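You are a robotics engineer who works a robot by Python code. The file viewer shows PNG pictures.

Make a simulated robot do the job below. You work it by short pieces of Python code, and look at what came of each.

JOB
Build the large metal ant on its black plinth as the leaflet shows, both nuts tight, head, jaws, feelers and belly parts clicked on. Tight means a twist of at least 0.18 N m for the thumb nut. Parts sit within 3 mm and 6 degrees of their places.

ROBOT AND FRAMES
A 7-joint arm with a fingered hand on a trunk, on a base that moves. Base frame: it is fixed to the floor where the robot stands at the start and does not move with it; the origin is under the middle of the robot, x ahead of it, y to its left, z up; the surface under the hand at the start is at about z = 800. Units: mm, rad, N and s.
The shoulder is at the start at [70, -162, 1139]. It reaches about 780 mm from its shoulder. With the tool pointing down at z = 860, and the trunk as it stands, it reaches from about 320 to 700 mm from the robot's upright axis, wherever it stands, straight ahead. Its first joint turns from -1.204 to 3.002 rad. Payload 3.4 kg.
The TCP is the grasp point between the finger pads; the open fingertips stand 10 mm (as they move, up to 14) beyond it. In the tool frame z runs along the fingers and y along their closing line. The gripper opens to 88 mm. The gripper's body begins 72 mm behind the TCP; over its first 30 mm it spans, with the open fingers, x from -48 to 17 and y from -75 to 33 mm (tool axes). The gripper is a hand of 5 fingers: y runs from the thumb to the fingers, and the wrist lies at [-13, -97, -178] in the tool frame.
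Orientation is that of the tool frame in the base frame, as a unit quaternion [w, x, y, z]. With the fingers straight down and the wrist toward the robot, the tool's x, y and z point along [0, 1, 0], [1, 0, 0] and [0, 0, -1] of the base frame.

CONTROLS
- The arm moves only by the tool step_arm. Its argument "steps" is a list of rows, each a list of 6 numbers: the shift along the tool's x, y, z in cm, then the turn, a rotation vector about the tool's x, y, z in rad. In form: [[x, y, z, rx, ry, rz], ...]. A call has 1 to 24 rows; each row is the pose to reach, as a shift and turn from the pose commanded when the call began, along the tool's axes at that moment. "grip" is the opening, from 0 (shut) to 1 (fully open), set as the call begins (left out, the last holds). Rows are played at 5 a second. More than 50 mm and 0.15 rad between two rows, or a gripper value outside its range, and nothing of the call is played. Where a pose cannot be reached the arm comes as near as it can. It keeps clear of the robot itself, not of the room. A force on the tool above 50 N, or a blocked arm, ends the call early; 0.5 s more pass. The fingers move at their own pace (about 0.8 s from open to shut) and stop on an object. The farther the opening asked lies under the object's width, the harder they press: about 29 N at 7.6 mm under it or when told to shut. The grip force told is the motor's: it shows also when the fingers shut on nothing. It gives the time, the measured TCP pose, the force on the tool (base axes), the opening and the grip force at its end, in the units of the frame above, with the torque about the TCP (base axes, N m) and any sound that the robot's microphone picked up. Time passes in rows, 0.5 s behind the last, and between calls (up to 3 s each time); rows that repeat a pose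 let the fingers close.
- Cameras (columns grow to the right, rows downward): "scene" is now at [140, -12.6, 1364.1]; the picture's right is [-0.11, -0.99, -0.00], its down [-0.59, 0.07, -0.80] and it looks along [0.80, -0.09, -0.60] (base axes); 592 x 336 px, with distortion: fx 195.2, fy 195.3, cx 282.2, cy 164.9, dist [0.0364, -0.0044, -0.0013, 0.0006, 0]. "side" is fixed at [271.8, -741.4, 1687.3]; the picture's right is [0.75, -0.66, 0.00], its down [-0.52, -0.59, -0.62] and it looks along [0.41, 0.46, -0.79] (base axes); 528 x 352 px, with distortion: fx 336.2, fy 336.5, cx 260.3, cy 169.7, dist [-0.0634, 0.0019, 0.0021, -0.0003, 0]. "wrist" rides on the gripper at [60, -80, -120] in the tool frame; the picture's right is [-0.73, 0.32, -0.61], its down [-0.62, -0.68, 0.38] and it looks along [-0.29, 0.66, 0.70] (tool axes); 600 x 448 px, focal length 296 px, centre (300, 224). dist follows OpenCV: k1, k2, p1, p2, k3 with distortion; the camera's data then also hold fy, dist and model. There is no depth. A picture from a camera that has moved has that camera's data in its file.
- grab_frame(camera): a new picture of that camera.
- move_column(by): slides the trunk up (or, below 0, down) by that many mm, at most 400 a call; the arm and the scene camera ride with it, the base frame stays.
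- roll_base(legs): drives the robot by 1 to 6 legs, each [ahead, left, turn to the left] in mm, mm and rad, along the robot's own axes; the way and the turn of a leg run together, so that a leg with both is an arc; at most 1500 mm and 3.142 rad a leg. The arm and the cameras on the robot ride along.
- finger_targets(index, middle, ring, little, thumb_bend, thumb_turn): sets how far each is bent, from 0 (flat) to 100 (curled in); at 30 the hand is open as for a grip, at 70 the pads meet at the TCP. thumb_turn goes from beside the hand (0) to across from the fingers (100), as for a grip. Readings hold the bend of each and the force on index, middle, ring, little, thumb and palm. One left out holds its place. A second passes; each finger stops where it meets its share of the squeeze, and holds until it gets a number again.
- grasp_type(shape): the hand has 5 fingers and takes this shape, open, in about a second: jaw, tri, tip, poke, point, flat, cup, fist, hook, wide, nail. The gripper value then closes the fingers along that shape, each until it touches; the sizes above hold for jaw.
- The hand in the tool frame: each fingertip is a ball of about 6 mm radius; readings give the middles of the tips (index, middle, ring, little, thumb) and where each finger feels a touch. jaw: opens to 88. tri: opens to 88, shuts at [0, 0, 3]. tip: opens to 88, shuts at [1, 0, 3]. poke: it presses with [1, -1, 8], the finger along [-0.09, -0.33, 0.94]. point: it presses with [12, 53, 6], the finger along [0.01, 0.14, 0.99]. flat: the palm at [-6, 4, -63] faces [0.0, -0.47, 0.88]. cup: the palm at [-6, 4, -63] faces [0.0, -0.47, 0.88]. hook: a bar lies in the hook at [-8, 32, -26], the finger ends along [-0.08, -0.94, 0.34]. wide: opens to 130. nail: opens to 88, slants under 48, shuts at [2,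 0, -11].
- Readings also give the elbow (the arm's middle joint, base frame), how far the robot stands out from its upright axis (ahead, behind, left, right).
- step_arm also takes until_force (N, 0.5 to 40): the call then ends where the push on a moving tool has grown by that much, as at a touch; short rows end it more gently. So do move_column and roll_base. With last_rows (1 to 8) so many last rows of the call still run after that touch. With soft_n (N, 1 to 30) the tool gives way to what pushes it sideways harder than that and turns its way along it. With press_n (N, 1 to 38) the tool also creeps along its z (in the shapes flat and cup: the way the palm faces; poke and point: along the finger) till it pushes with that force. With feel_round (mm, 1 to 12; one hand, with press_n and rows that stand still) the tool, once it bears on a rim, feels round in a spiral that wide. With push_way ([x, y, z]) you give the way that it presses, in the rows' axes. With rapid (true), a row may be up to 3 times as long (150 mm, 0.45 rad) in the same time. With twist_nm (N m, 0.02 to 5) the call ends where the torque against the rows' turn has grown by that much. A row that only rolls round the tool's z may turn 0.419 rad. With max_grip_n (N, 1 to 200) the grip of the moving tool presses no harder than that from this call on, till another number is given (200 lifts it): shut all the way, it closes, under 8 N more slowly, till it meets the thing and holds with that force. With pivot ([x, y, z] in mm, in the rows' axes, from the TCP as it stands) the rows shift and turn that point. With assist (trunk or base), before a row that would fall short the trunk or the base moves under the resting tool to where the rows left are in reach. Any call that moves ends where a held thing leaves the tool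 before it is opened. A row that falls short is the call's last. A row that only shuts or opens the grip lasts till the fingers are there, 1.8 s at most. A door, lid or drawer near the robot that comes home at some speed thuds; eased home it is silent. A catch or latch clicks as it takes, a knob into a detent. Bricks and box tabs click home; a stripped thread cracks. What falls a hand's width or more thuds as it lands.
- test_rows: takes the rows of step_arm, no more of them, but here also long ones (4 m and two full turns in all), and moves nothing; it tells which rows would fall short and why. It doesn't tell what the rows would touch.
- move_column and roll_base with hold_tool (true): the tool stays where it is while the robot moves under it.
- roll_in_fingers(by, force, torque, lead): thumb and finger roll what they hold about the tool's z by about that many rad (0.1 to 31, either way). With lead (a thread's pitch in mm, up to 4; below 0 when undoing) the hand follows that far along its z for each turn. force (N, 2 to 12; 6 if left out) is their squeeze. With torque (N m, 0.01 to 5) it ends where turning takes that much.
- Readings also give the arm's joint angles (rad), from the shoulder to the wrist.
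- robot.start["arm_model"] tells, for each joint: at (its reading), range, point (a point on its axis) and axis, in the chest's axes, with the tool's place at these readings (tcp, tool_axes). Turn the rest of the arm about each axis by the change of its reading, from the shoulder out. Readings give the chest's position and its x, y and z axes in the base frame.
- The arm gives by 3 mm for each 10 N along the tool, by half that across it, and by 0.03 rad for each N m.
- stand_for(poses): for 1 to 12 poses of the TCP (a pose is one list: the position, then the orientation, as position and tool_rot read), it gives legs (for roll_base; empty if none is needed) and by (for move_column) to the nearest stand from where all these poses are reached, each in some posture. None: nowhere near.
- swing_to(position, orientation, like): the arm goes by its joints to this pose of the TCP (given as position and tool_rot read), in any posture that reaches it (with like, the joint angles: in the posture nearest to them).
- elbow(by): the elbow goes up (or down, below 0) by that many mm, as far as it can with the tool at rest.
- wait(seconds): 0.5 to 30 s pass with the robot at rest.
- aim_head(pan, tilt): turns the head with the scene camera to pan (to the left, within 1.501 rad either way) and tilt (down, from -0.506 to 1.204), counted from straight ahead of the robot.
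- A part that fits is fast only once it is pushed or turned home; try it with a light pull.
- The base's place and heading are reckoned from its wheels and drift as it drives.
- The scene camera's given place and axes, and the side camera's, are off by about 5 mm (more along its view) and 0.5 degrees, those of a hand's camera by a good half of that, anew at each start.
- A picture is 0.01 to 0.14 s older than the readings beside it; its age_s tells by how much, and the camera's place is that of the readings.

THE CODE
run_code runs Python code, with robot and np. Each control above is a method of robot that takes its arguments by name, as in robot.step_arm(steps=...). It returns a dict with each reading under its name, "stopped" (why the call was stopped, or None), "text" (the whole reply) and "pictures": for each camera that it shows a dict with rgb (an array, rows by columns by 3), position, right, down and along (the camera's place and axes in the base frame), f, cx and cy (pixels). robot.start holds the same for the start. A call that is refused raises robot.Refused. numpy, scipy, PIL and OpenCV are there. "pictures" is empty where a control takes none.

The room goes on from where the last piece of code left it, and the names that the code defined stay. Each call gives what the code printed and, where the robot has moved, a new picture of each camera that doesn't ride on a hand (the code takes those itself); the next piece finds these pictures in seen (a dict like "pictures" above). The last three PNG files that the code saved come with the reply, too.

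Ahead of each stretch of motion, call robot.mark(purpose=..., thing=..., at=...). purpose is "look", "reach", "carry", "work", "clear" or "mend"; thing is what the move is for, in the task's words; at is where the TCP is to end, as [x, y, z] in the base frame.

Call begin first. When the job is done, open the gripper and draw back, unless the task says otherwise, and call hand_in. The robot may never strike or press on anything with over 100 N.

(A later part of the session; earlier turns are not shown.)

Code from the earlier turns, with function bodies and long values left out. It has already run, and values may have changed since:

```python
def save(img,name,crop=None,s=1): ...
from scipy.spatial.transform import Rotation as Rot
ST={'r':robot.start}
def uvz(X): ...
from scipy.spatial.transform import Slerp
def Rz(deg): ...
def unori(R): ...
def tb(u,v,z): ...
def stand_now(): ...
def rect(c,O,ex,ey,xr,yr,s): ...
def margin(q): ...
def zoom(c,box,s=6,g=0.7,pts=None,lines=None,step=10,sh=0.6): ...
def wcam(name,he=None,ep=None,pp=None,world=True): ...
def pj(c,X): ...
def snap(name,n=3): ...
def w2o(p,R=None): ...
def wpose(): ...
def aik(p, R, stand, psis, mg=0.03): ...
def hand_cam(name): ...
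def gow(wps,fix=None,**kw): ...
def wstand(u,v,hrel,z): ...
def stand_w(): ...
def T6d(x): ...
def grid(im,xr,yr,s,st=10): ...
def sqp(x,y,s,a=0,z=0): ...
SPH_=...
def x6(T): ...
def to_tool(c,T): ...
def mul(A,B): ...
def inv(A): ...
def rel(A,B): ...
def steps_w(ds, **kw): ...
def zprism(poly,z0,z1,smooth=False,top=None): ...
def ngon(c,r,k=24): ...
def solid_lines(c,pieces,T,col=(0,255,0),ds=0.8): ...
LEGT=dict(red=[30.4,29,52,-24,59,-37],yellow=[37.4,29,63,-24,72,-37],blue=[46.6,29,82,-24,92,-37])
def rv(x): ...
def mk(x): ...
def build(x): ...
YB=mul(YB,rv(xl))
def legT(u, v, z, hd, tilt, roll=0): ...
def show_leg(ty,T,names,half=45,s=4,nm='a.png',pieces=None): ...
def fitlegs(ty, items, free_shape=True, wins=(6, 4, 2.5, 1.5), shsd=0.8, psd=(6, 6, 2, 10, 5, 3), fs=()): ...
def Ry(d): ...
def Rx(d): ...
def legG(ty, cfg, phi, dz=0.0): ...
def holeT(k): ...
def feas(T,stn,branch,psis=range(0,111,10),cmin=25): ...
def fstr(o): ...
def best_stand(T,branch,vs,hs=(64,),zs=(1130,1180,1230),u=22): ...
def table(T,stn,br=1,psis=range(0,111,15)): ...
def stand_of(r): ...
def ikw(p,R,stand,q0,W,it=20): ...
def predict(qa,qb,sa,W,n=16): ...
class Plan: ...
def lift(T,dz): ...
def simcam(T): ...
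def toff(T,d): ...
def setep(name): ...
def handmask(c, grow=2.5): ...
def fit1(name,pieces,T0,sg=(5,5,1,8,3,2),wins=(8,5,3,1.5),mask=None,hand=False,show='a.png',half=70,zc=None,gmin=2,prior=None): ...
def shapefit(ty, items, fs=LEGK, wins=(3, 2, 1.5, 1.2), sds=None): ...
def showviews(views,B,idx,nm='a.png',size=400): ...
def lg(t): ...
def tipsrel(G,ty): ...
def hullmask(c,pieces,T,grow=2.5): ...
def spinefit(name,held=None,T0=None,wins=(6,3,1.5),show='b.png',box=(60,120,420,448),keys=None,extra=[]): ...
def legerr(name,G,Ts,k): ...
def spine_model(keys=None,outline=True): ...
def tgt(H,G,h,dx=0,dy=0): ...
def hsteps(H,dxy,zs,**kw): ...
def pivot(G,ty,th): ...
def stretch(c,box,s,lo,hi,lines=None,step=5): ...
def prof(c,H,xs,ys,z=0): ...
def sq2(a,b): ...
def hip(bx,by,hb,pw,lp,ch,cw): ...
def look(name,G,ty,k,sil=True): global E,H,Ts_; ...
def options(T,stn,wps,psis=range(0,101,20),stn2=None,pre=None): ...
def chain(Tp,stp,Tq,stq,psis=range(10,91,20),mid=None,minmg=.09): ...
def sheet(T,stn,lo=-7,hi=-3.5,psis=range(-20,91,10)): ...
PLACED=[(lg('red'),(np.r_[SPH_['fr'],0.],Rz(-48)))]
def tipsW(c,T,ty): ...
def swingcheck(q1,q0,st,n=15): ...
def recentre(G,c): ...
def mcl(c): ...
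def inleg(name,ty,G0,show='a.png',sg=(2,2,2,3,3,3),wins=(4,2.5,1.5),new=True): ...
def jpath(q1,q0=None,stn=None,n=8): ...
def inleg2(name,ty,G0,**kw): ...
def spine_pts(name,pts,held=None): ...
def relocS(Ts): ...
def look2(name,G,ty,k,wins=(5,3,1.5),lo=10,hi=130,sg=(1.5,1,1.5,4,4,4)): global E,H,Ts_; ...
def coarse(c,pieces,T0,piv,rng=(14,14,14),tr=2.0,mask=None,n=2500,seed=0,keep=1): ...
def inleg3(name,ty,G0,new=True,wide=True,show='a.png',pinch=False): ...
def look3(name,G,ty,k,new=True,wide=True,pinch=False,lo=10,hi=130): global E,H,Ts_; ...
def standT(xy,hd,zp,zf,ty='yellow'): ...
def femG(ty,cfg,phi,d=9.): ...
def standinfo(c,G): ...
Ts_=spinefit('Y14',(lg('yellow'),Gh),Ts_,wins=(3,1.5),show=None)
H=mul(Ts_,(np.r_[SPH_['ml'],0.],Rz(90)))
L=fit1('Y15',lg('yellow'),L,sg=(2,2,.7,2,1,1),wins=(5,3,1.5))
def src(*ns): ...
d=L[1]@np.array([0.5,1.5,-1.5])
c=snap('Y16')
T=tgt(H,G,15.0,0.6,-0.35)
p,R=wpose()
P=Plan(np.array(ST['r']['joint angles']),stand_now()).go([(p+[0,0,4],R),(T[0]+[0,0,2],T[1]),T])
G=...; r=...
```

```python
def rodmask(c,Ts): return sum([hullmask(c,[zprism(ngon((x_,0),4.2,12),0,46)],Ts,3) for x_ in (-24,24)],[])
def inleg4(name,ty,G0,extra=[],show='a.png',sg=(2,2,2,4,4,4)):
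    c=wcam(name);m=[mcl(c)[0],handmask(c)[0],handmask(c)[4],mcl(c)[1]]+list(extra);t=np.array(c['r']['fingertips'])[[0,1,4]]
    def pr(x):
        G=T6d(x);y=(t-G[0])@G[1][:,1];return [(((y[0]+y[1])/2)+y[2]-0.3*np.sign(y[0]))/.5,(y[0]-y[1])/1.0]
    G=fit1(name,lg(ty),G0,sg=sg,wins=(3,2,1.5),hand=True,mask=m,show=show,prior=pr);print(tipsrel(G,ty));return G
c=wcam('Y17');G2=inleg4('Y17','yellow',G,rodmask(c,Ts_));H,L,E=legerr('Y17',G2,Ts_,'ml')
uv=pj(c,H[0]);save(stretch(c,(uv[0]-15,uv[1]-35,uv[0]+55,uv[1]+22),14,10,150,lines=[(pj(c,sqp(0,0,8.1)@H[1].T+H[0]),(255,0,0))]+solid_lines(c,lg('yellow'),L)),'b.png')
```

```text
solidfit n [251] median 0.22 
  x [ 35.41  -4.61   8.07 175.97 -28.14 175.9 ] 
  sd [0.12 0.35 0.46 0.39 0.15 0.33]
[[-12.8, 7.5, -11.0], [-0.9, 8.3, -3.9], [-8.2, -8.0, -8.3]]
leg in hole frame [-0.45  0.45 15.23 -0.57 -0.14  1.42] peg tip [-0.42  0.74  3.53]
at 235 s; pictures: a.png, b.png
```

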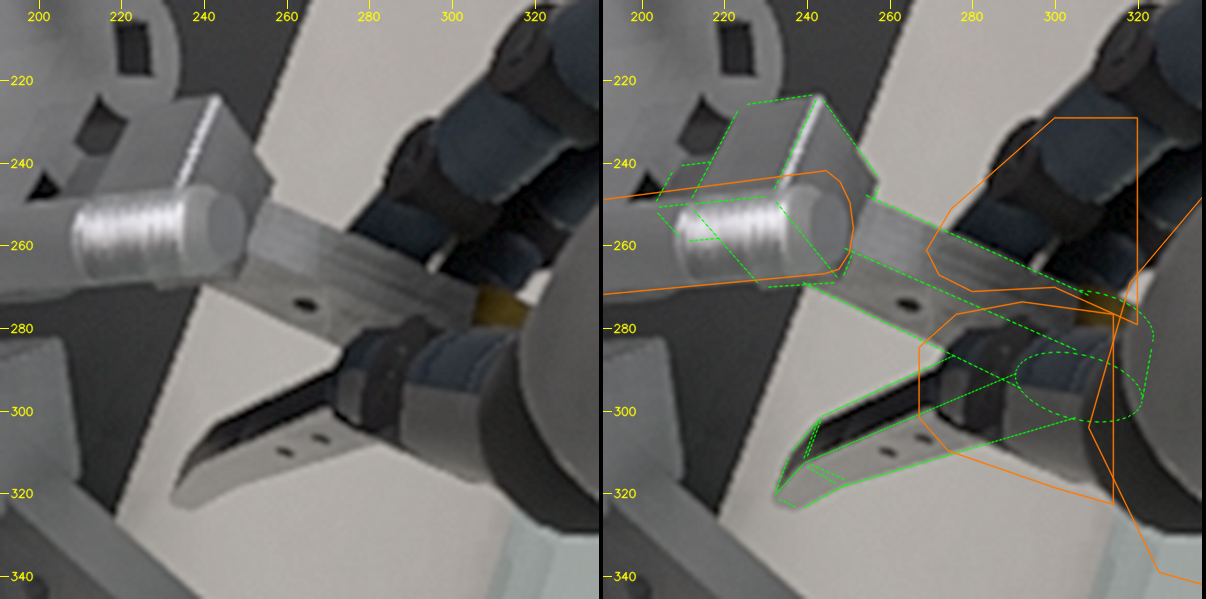

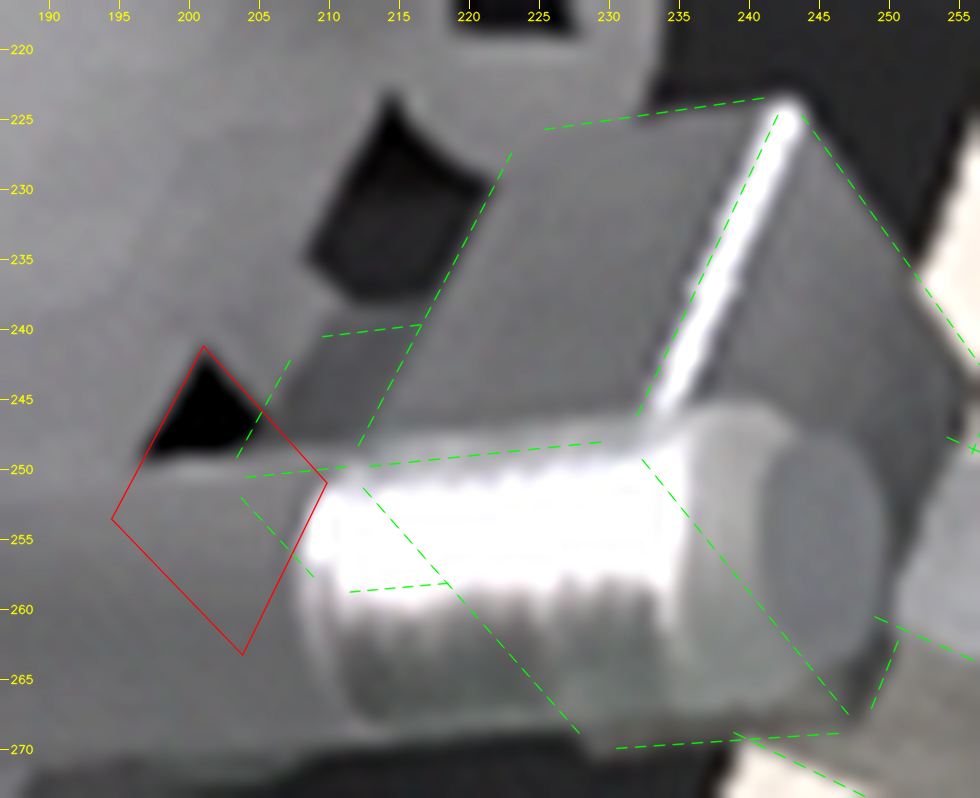

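```python
G=G2
r=hsteps(H,(0.8,-0.9),[1,2.5,4,5.2])
c=snap('Y18');Ts_=spinefit('Y18',(lg('yellow'),G),Ts_,wins=(4,2,1.5),show=None)
G2=inleg4('Y18','yellow',G,rodmask(c,Ts_));H,L,E=legerr('Y18',G2,Ts_,'ml')
uv=pj(c,H[0]);save(stretch(c,(uv[0]-15,uv[1]-35,uv[0]+55,uv[1]+22),14,10,150,lines=[(pj(c,sqp(0,0,8.1)@H[1].T+H[0]),(255,0,0))]),'b.png')
```

```text
t 236.3 F [0.5, 0.5, -1.2] T [0.01, 0.04, 0.01] w 4.0 ff 12.8 [5.8, 6.7, 0.1, 0.0, 13.1, 0.0] q [-0.398, 1.936, -0.686, 1.213, -2.452, -0.77, -2.646]
   > touch: [[7.3, 2.5, 2.8], [-6.6, 5.8, 2.8], -, -, [0.3, -3.9, 1.5]]
   moved [ 1.91 -0.77 -4.6 ] world [747.87   6.44 881.5 ] [ 94.18   7.35 -28.06] clear 55
edgefit n 581 median 0.13 x [698.72  -0.18 846.67 -81.7   -0.1    0.23] sd [0.04 0.06 0.08 0.05 0.07 0.11]
solidfit n [231] median 0.27 
  x [ 35.49  -4.58   7.94 176.13 -28.1  176.02] 
  sd [0.13 0.37 0.49 0.4  0.16 0.34]
[[-12.6, 7.5, -11.1], [-0.8, 8.4, -4.0], [-8.0, -7.9, -8.3]]
leg in hole frame [ 0.11 -0.08 10.65 -0.73 -0.12  1.63] peg tip [ 0.14  0.25 -1.04]
at 236 s; pictures: scene, side, a.png, b.png
```

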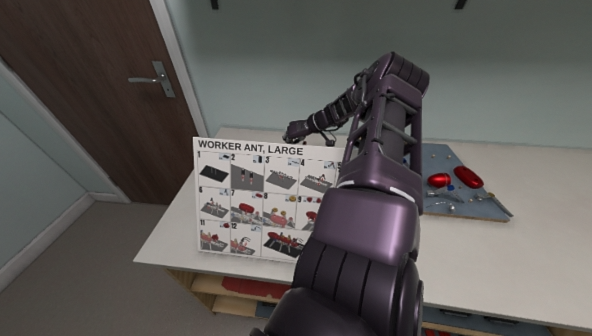

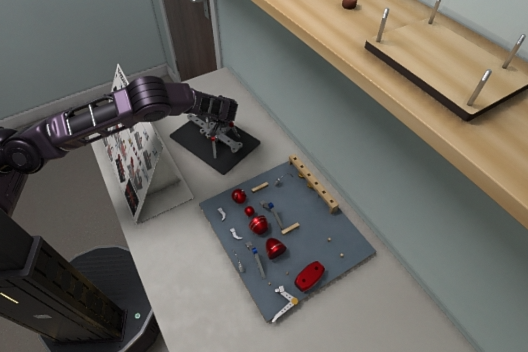

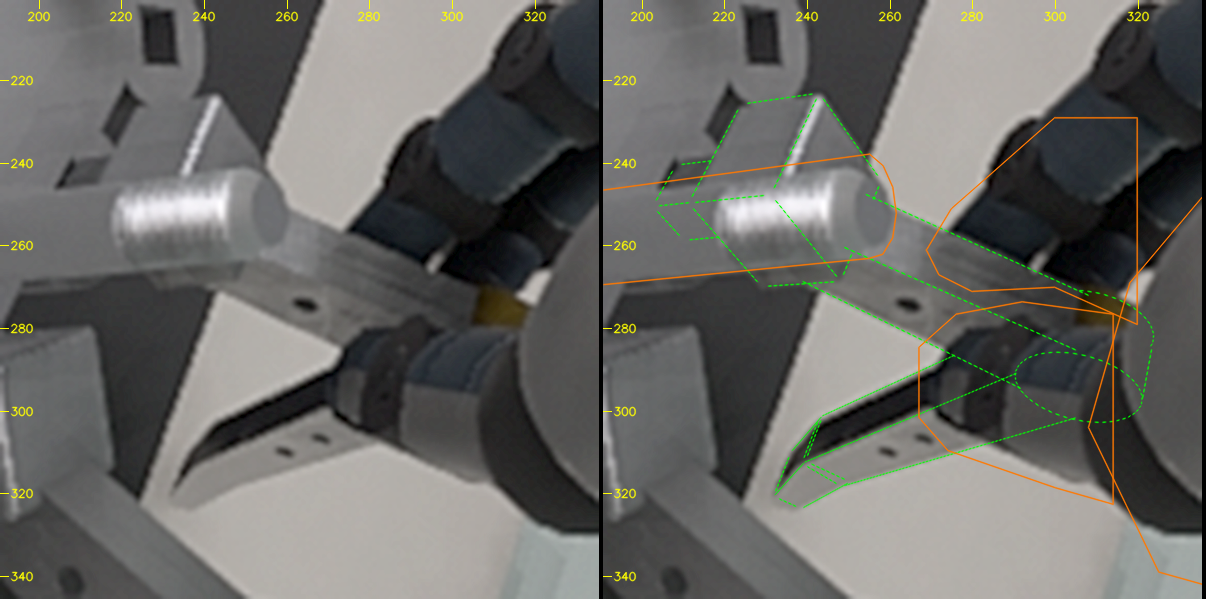

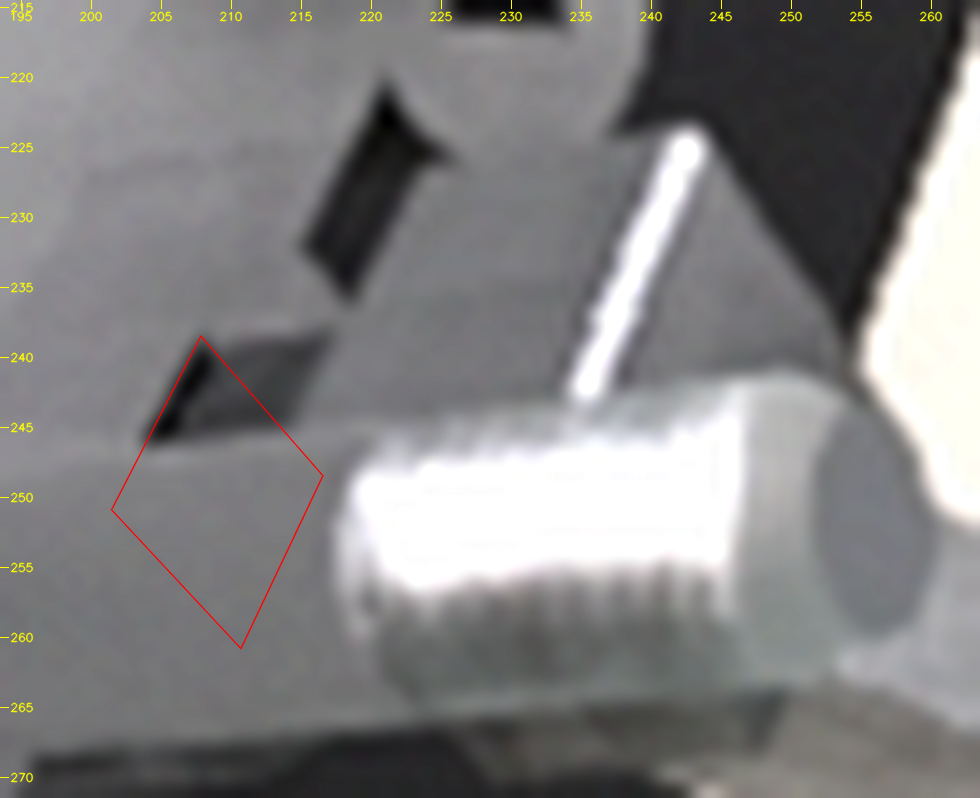

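```python
G=G2
r=hsteps(H,(0.1,-0.25),[1.2,2.4,3.5])
c=snap('Y19');Ts_=spinefit('Y19',(lg('yellow'),G),Ts_,wins=(4,2,1.5),show=None)
G2=inleg4('Y19','yellow',G,rodmask(c,Ts_));H,L,E=legerr('Y19',G2,Ts_,'ml')
```

```text
t 237.3 F [-0.4, 0.1, -0.4] T [0.01, 0.01, 0.02] w 3.4 ff 13.2 [5.6, 6.7, 0.0, 0.0, 12.9, 0.1] q [-0.408, 1.925, -0.67, 1.206, -2.457, -0.766, -2.648]
   > touch: [[7.2, 3.2, 2.9], [-7.1, 4.6, 3.3], -, -, [1.1, -5.2, 1.7]]
   moved [-1.    0.28 -3.7 ] world [746.86   6.73 877.8 ] [ 94.18   7.35 -28.06] clear 53
edgefit n 589 median 0.13 x [697.32  -0.   847.08 -81.69  -0.1    0.21] sd [0.04 0.06 0.07 0.05 0.07 0.1 ]
solidfit n [234] median 0.28 
  x [ 35.72  -4.05   8.4  176.77 -28.23 176.8 ] 
  sd [0.13 0.37 0.5  0.4  0.16 0.33]
[[-12.8, 7.6, -10.7], [-0.5, 8.3, -4.3], [-8.0, -7.8, -7.6]]
leg in hole frame [ 0.55  0.56  6.1  -1.29  0.05  2.72] peg tip [ 0.55  1.11 -5.58]
at 237 s; pictures: scene, side, a.png
```

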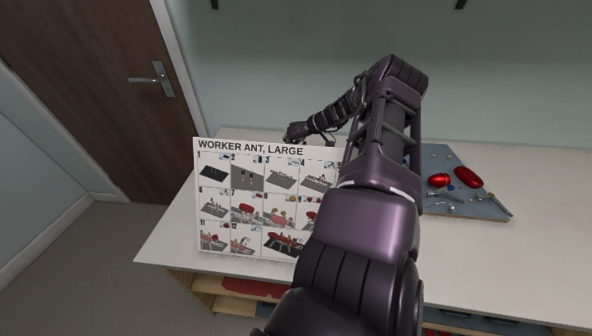

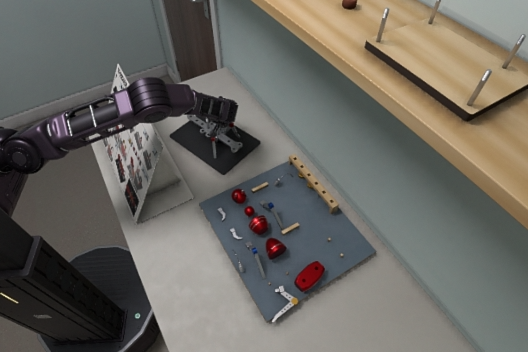

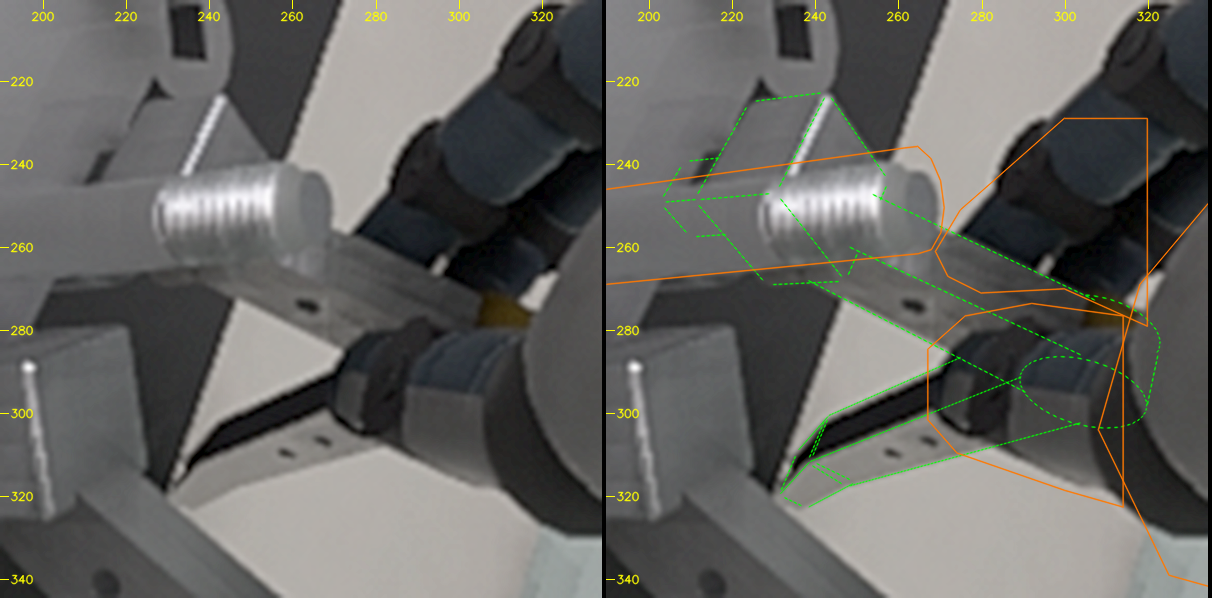

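```python
r=hsteps(H,(0,0),[2.5,5,6.8],until_force=5)
c=snap('Y20');Ts_=spinefit('Y20',(lg('yellow'),G),Ts_,wins=(4,2,1.5),show=None)
G2=inleg4('Y20','yellow',G,rodmask(c,Ts_));H,L,E=legerr('Y20',G2,Ts_,'ml')
```

```text
t 238.2 F [1.1, 0.6, 1.2] T [0.02, 0.0, 0.0] w 3.4 ff 13.4 [6.2, 6.6, 0.0, 0.0, 12.5, 0.0] q [-0.429, 1.906, -0.646, 1.189, -2.468, -0.766, -2.648]
   > touch: [[6.9, 3.2, 2.9], [-6.8, 5.4, 3.5], -, -, [-0.9, -5.4, 2.3]]
   moved [ 1.13 -1.88 -7.2 ] world [747.99   4.84 870.6 ] [ 94.18   7.35 -28.06] clear 49
edgefit n 599 median 0.12 x [697.67  -1.12 845.75 -81.85  -0.09   0.02] sd [0.04 0.06 0.07 0.04 0.06 0.09]
solidfit n [217] median 0.25 
  x [ 35.79  -3.37   7.42 177.28 -29.31 177.9 ] 
  sd [0.13 0.38 0.5  0.4  0.18 0.36]
[[-12.7, 7.5, -11.3], [-0.5, 8.5, -4.6], [-7.9, -7.7, -7.8]]
leg in hole frame [ 0.71  0.37  1.22 -1.45  0.99  4.05] peg tip [  0.53   1.2  -10.45]
at 238 s; pictures: scene, side, a.png
```

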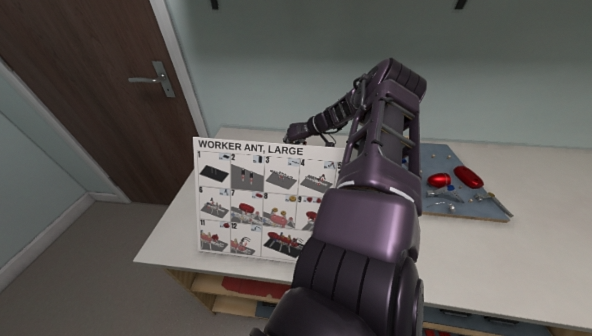

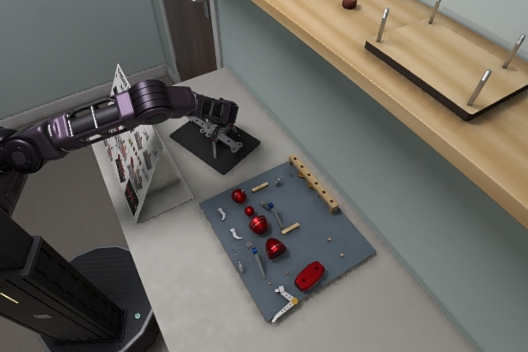

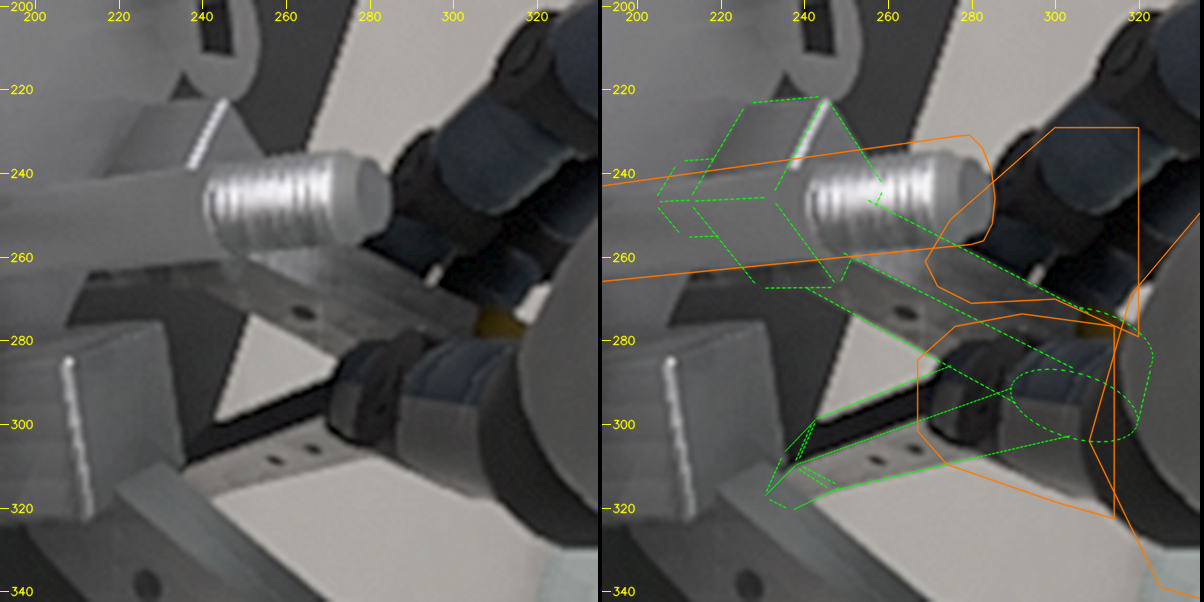

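```python
p,R=wpose();robot.mark(purpose='clear',thing='yellow-knee leg',at=[float(a) for a in p-R[:,2]*60])
up=-R[:,2]*0.6+np.array([0,0,0.4])
r=steps_w([np.zeros(3),np.zeros(3),up*10,up*28,up*50,up*65],grip=0.42)
PLACED.append((lg('yellow'),(np.r_[SPH_['ml'],0.],Rz(90))))
c=snap('Y21');Ts_=spinefit('Y21',None,Ts_,wins=(4,2,1.5),show=None)
Lf=fit1('Y21',lg('yellow'),mul(Ts_,PLACED[-1][1]),sg=(1,1,2,2,3,3),wins=(3,2,1.5),mask=handmask(c)+rodmask(c,Ts_))
print(x6(mul(inv(mul(Ts_,PLACED[-1][1])),Lf)))
save(zoom(c,(0,60,420,448),2.4,step=50),'b.png')
```

```text
t 241.1 F [0.4, -0.5, -0.5] T [-0.01, 0.0, -0.04] w 36.3 ff 0.0 [0.1, 0.0, 0.1, 0.0, 0.1, 0.0] q [-0.215, 2.086, -0.892, 1.353, -2.389, -0.808, -2.656]
   moved [-18.92  -5.    61.1 ] world [729.07  -0.16 931.7 ] [ 94.54   7.37 -28.08] clear 83
edgefit n 626 median 0.12 x [697.84  -0.8  846.84 -82.33  -0.23   0.42] sd [0.07 0.1  0.14 0.05 0.09 0.15]
solidfit n [406] median 0.25 
  x [720.11   2.61 846.03   8.19   0.34   0.18] 
  sd [0.31 0.34 0.41 0.22 0.14 0.24]
[ 0.62  0.41 -0.97  0.53  0.75  0.42]
at 241 s; pictures: scene, side, a.png, b.png
```

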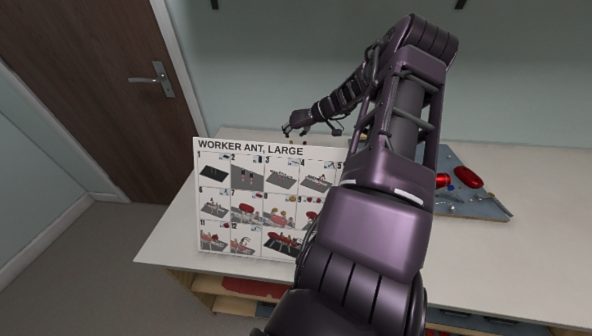

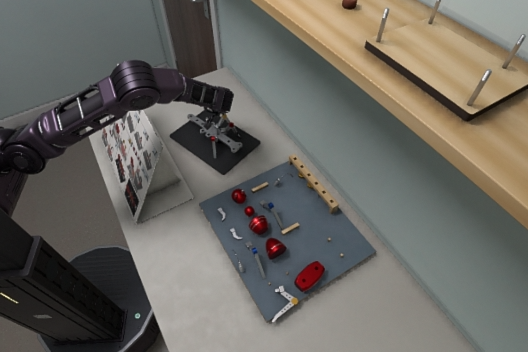

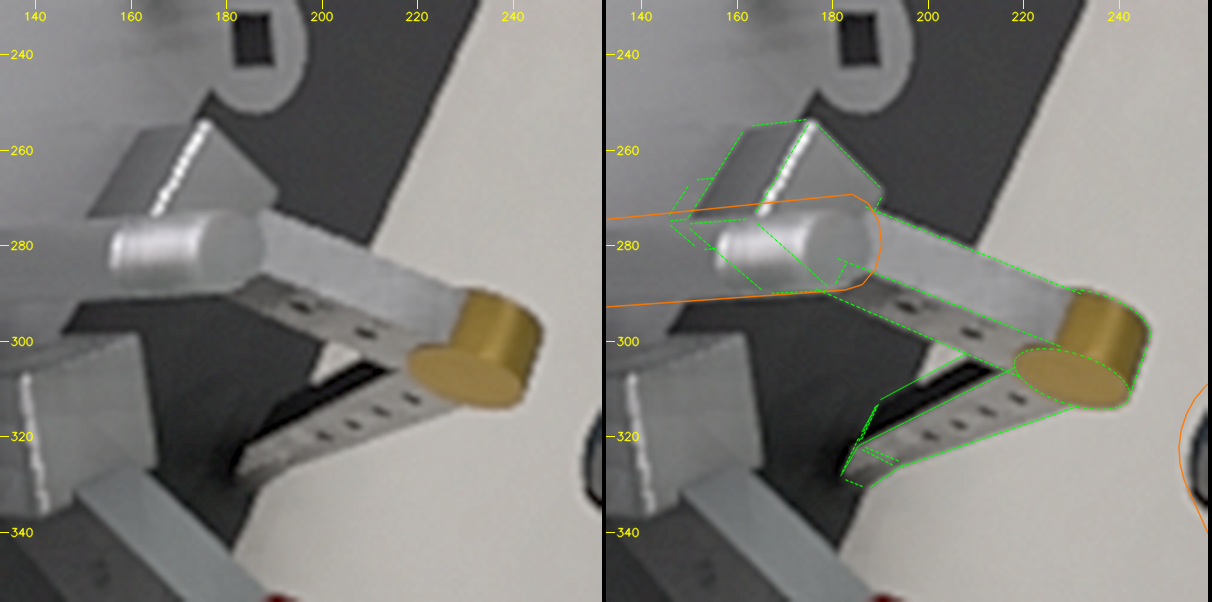

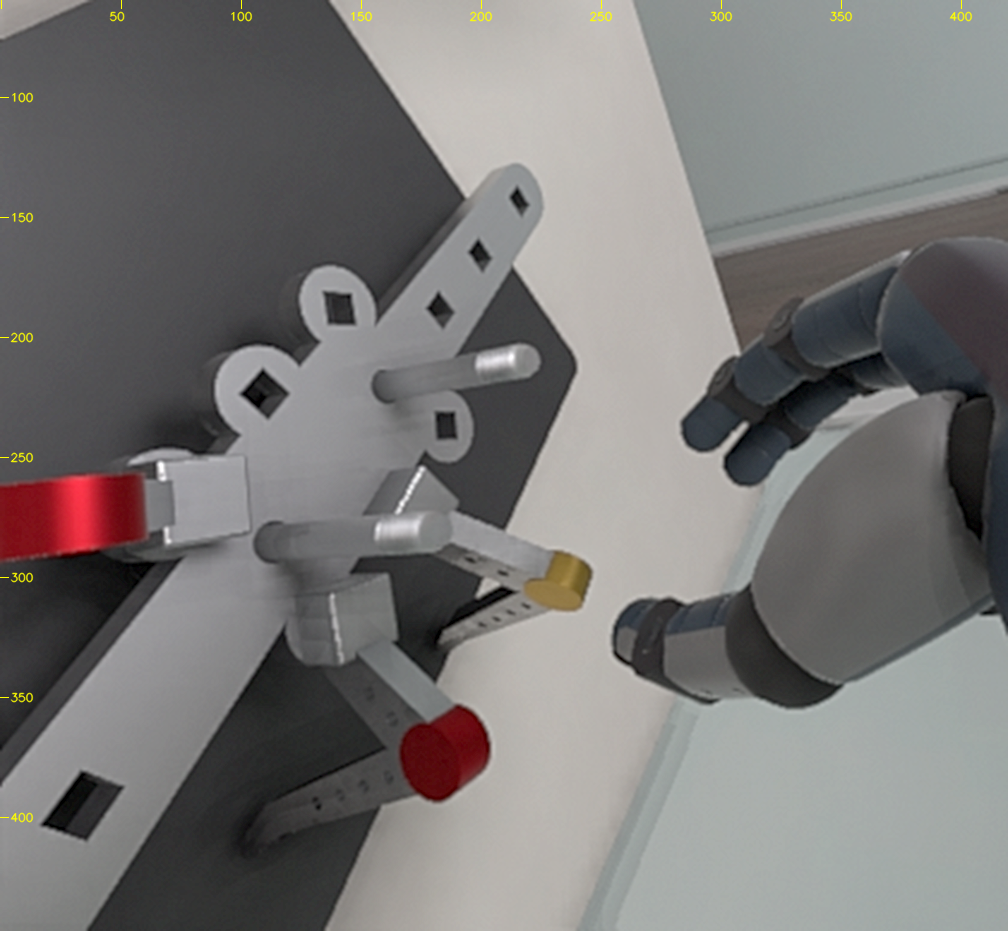

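```python
open('lib37.py','w').write('''
def rodmask(c,Ts): return sum([hullmask(c,[zprism(ngon((x_,0),4.2,12),0,46)],Ts,3) for x_ in (-24,24)],[])
''')
src('aik','fks','balls','simswing','ik','swivel','margin')
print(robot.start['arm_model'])
print(ST['r']['joint angles'],stand_now(),stand_w())
s=robot.grab_frame(camera='side')['pictures']['side']
save(zoom(s,(190,140,390,335),5,step=20),'a.png')
```

```text
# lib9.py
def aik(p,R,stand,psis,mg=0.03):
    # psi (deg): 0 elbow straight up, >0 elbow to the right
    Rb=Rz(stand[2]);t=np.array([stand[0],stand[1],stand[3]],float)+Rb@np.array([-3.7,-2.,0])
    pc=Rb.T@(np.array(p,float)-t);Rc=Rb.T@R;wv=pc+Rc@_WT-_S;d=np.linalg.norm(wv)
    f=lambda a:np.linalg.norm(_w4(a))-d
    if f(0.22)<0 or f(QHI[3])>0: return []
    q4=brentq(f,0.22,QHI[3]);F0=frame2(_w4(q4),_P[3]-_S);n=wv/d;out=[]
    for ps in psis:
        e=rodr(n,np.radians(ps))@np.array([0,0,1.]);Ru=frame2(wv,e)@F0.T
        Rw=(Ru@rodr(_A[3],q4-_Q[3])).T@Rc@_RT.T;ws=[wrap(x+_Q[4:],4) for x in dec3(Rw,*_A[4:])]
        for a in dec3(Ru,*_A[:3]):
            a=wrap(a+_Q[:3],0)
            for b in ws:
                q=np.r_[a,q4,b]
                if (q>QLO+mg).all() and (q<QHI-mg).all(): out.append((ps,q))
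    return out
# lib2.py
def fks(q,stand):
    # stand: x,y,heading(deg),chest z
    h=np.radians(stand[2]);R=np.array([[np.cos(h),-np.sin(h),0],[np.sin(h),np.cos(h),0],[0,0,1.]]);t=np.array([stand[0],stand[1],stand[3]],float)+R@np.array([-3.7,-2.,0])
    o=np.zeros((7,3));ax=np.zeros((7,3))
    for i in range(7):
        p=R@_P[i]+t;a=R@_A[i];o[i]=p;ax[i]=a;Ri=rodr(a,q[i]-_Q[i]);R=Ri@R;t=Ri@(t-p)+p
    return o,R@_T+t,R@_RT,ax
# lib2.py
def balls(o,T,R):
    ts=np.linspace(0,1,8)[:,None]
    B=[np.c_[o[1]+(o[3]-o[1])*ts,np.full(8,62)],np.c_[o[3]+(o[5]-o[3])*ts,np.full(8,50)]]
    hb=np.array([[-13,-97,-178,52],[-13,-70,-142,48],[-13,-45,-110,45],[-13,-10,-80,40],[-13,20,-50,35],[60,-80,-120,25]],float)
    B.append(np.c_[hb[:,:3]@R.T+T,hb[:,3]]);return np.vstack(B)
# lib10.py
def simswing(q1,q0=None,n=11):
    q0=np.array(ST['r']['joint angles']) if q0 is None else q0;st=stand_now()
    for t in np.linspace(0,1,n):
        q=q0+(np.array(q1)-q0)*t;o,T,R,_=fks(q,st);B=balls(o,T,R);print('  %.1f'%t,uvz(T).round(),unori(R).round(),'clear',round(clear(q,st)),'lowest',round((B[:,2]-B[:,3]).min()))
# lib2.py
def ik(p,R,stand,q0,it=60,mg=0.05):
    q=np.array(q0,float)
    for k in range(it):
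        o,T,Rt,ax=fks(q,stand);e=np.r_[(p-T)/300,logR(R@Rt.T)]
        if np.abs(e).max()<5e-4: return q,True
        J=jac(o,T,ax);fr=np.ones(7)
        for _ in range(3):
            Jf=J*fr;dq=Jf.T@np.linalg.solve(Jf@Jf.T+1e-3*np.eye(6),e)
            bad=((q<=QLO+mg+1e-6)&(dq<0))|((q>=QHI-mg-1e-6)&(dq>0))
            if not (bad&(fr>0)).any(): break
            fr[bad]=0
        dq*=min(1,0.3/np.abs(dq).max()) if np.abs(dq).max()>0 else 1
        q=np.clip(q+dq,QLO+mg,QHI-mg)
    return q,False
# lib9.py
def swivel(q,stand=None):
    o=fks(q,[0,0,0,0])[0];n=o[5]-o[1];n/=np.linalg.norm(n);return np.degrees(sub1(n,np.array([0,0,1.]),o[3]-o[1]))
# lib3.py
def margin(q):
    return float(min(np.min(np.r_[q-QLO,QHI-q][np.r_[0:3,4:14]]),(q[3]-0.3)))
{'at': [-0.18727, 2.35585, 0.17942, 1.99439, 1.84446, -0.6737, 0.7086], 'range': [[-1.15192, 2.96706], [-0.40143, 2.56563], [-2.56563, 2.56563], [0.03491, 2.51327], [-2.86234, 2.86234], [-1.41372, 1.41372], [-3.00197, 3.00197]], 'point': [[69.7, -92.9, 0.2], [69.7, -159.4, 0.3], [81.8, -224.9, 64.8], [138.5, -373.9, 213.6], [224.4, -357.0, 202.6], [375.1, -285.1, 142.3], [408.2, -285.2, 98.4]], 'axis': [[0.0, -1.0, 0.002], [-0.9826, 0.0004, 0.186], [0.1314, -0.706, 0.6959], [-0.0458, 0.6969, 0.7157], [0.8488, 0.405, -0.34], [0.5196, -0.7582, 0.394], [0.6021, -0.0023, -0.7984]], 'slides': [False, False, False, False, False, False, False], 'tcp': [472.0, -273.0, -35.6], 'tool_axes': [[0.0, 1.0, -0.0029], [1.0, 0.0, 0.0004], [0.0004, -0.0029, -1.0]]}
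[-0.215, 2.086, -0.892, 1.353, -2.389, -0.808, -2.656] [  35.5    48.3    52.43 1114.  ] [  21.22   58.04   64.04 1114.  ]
at 241 s; pictures: a.png
```

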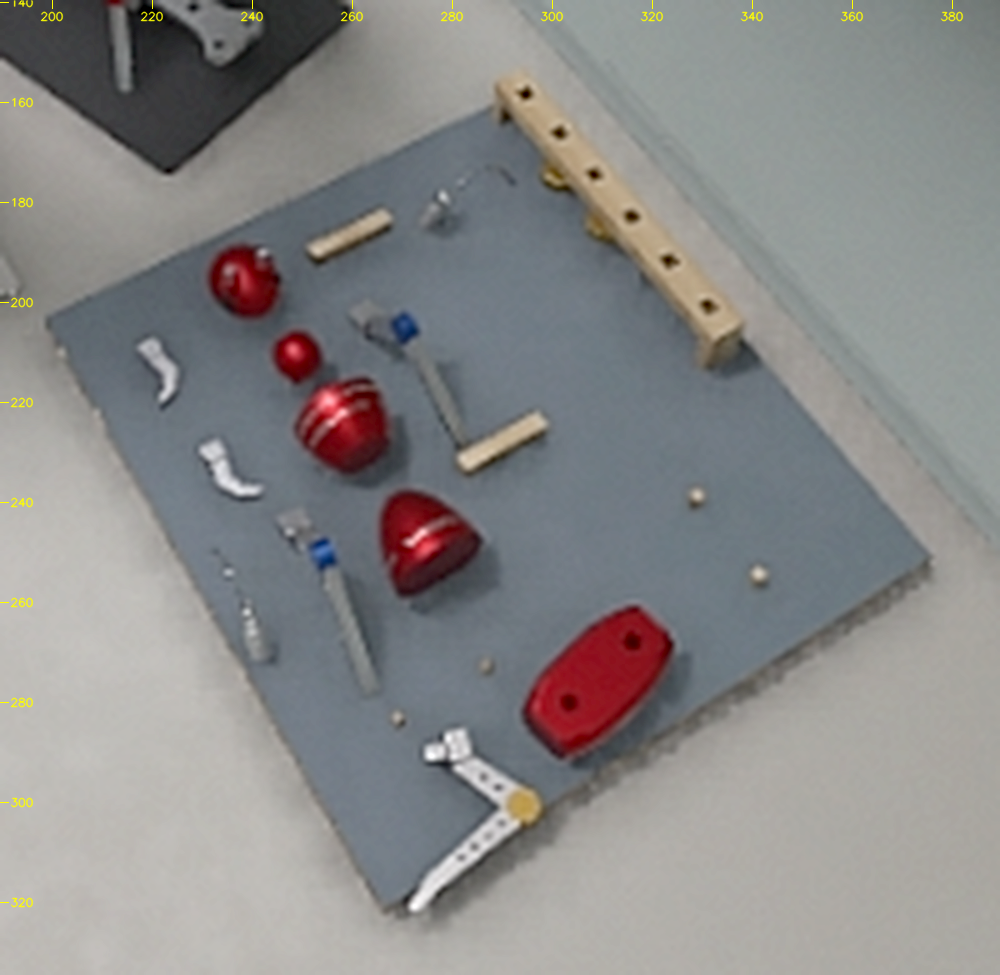

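```python
h=hand_cam('Y20')
im=rect(h,np.array([9.,0,0]),np.array([0,1.,0]),np.array([0,0,1.]),(-20,70),(-100,20),7)
save(grid(np.ascontiguousarray(im),(-20,70),(-100,20),7),'a.png')
save(zoom(h,(230,100,520,380),3.2,step=20),'b.png')
```

```text
at 241 s; pictures: a.png, b.png
```

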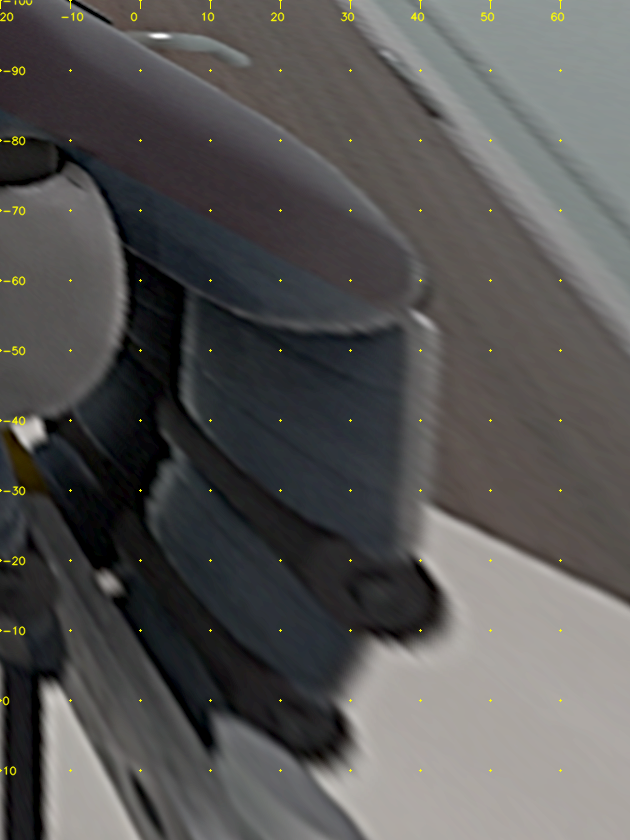

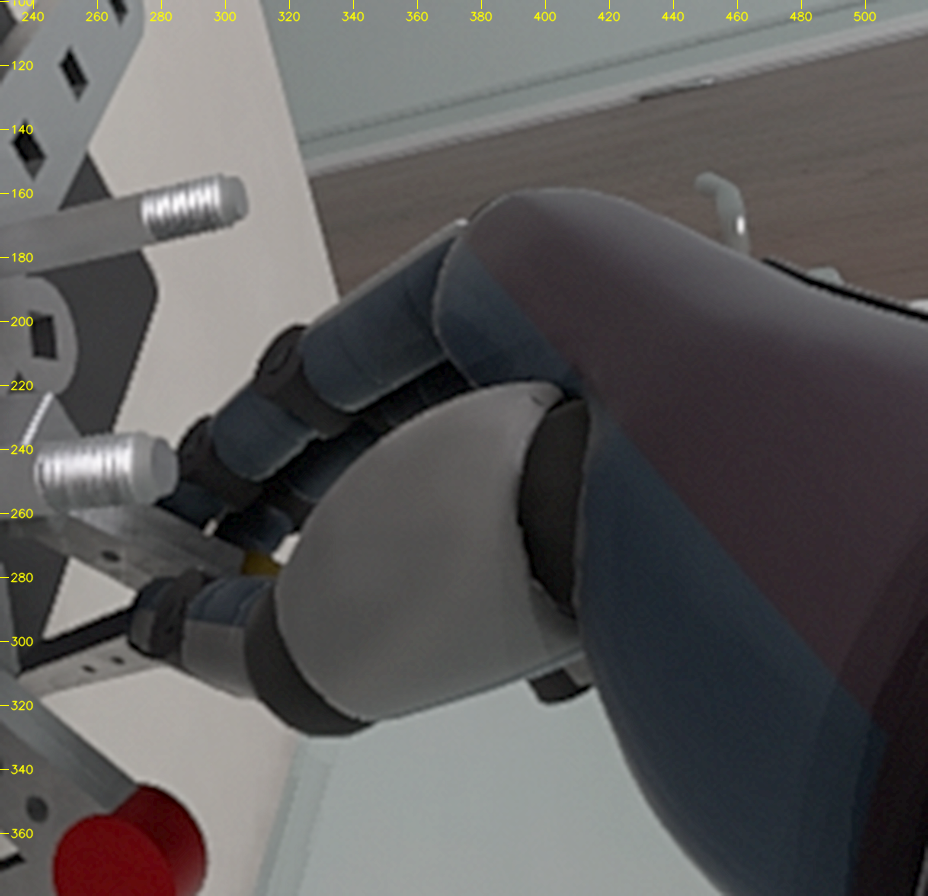

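```python
def tibG(s=29.,lean=4.,dz=-1.5):
    K=np.array([LEGT['yellow'][0],0,LEGT['yellow'][1]]);A=np.array([LEGT['yellow'][2],0,LEGT['yellow'][3]]);a=(A-K)/np.linalg.norm(A-K)
    z=np.array([0,1.,0]);y=np.cross(z,a);R=np.c_[a,y,z]@Ry(lean)
    return K+a*s+z*dz-R[:,2]*3,R
GT=tibG();print(GT)
Tp=mul(YB,GT);print(uvz(Tp[0]),unori(Tp[1]))
for hd in (-90,-110,-130,-70):
    S,t=standT(tb(545,-430,0)[:2],hd-10.7,814,814);Tq=mul(S,GT);print(hd,t,uvz(Tq[0]),Tq[1].round(2).tolist())
def tryB(u,v,z,h,hd,verbose=False):
    stn=wstand(u,v,h,z);S,t=standT(tb(545,-432,0)[:2],hd-10.7,814,814);Tq=mul(S,GT);out=[]
    Rm=Slerp([0,1],Rot.from_matrix([Tp[1],Tq[1]]))(0.6).as_matrix()
    for ps,q in aik(*w2o(*Tp),stn,range(0,91,15),mg=.08):
        P=Plan(q,stn).go([(Tp[0]+[0,0,25],Tp[1]),((Tp[0]+Tq[0])/2+[0,0,50],Rm),(Tq[0]+[0,0,20],Tq[1]),Tq],quiet=True);o=P.o
        if o[:,0].all(): out.append((round(o[:,2].min(),2),round(o[:,1].min()),round(o[:,3].min(),2),ps,q.round(2).tolist(),P.q.round(2).tolist()))
    return sorted(out)[::-1]
import time;t0=time.time()
for u,h in ((22,64),):
  for v in (-200,-320,-440,-560):
    for z in (1114,1200):
        for hd in (-90,-115):
            o=tryB(u,v,z,h,hd);print(u,v,z,hd,len(o),o[:1])
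print(time.time()-t0)
```

```text
(array([48.26, -4.49,  3.37]), array([[ 0.41, -0.91,  0.03],
       [-0.07,  0.  ,  1.  ],
       [-0.91, -0.41, -0.06]]))
[ 581.8  -500.6   826.73] [87.4   1.12  4.1 ]
-90 20.396301496055152 [ 540.51 -470.12  845.62] [[-0.2, 0.13, 0.97], [-0.68, 0.7, -0.23], [-0.71, -0.7, -0.05]]
-110 20.396301496055152 [ 527.06 -466.17  845.62] [[-0.42, 0.36, 0.83], [-0.57, 0.61, -0.55], [-0.71, -0.7, -0.05]]
-130 20.396301496055152 [ 515.77 -457.85  845.62] [[-0.59, 0.55, 0.59], [-0.39, 0.45, -0.8], [-0.71, -0.7, -0.05]]
-70 20.396301496055152 [ 554.5  -469.24  845.62] [[0.04, -0.11, 0.99], [-0.7, 0.7, 0.11], [-0.71, -0.7, -0.05]]
22 -200 1114 -90 0 []
22 -200 1114 -115 0 []
22 -200 1200 -90 0 []
22 -200 1200 -115 0 []
22 -320 1114 -90 6 [(np.float64(0.1), 325, np.float64(0.2), 60, [1.48, 2.11, -2.06, 1.12, -0.58, 1.31, 1.24], [0.8, 2.07, -2.47, 2.19, 1.97, 1.21, -2.5])]
22 -320 1114 -115 6 [(np.float64(0.02), 325, np.float64(0.06), 45, [1.25, 2.05, -2.09, 1.12, -0.32, 1.25, 1.09], [1.16, 2.1, -2.52, 2.42, -0.61, -1.39, 0.28])]
22 -320 1200 -90 0 []
22 -320 1200 -115 0 []
22 -440 1114 -90 7 [(np.float64(0.02), 374, np.float64(0.72), 90, [1.93, 2.15, -2.03, 1.47, 2.07, -1.28, -1.36], [1.81, 2.55, -2.51, 2.42, -0.4, -0.72, -0.7])]
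22 -440 1114 -115 0 []
22 -440 1200 -90 2 [(np.float64(0.1), 374, np.float64(0.46), 90, [-0.93, 0.97, 0.77, 1.29, -1.14, 1.21, 1.63], [-0.76, 0.01, 0.75, 2.15, -2.76, 0.46, 1.06])]
22 -440 1200 -115 1 [(np.float64(0.1), 335, np.float64(1.1), 90, [-0.93, 0.97, 0.77, 1.29, 2.0, -1.21, -1.51], [-0.8, 0.42, 0.24, 2.22, -0.63, -1.17, -0.72])]
22 -560 1114 -90 0 []
22 -560 1114 -115 0 []
22 -560 1200 -90 4 [(np.float64(0.1), 374, np.float64(0.84), 90, [-0.68, 1.12, 0.46, 1.42, 1.94, -1.0, -1.22], [-0.68, 0.86, -0.07, 2.16, -0.56, -1.09, -0.57])]
22 -560 1200 -115 0 []
184.17546367645264
at 241 s; pictures: none, as the robot has not moved
```

```python
def sols(T,stn,psis=range(0,91,15),mg=.08):
    return [(ps,q) for ps,q in aik(*w2o(*T),stn,psis,mg=mg)]
def pair(Ta,Tb,stn,psis=range(0,91,15)):
    A=sols(Ta,stn,psis);B=sols(Tb,stn,psis);o=[]
    for pa,qa in A:
        for pb,qb in B:
            if abs(pa-pb)<=30 and np.abs(qa-qb)[:4].max()<1.3 and np.abs(qa-qb)[4:].max()<2.2 and qa[5]*qb[5]>0: o.append((round(min(margin(qa),margin(qb)),2),pa,pb,qa.round(2).tolist(),qb.round(2).tolist()))
    return sorted(o)[::-1]
t0=time.time()
for u,h in ((22,64),(22,30),(-60,64)):
  for v in (-320,-440,-560,-680):
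    for z in (1114,1200):
        for hd in (-90,-75):
            S,t=standT(tb(545,-432,0)[:2],hd-10.7,814,814);o=pair(Tp,mul(S,GT),wstand(u,v,h,z))
            if o and o[0][0]>0.2: print(u,h,v,z,hd,len(o),*o[0])
print(time.time()-t0)
```

```text
22 64 -680 1114 -75 2 0.25 90 90 [-0.19, 1.37, 0.03, 1.54, 1.91, -0.94, -0.82] [-0.2, 1.21, -0.36, 2.27, -0.19, -1.15, -0.66]
22 30 -560 1114 -75 1 0.32 90 90 [1.22, 0.97, -1.41, 1.36, 2.01, -1.03, -1.0] [0.82, 1.05, -1.42, 2.2, -0.14, -0.96, -0.74]
22 30 -680 1114 -75 3 0.3 90 90 [1.33, 0.65, -1.53, 1.14, 2.0, -0.96, -0.89] [1.15, 0.66, -1.71, 1.95, -0.04, -1.12, -0.61]
-60 64 -680 1114 -75 1 0.3 90 90 [0.72, 1.31, -0.83, 1.0, 2.11, -1.12, -1.16] [-0.26, 1.23, -0.16, 2.01, -0.05, -0.85, -0.76]
2.469210624694824
at 241 s; pictures: none, as the robot has not moved
```

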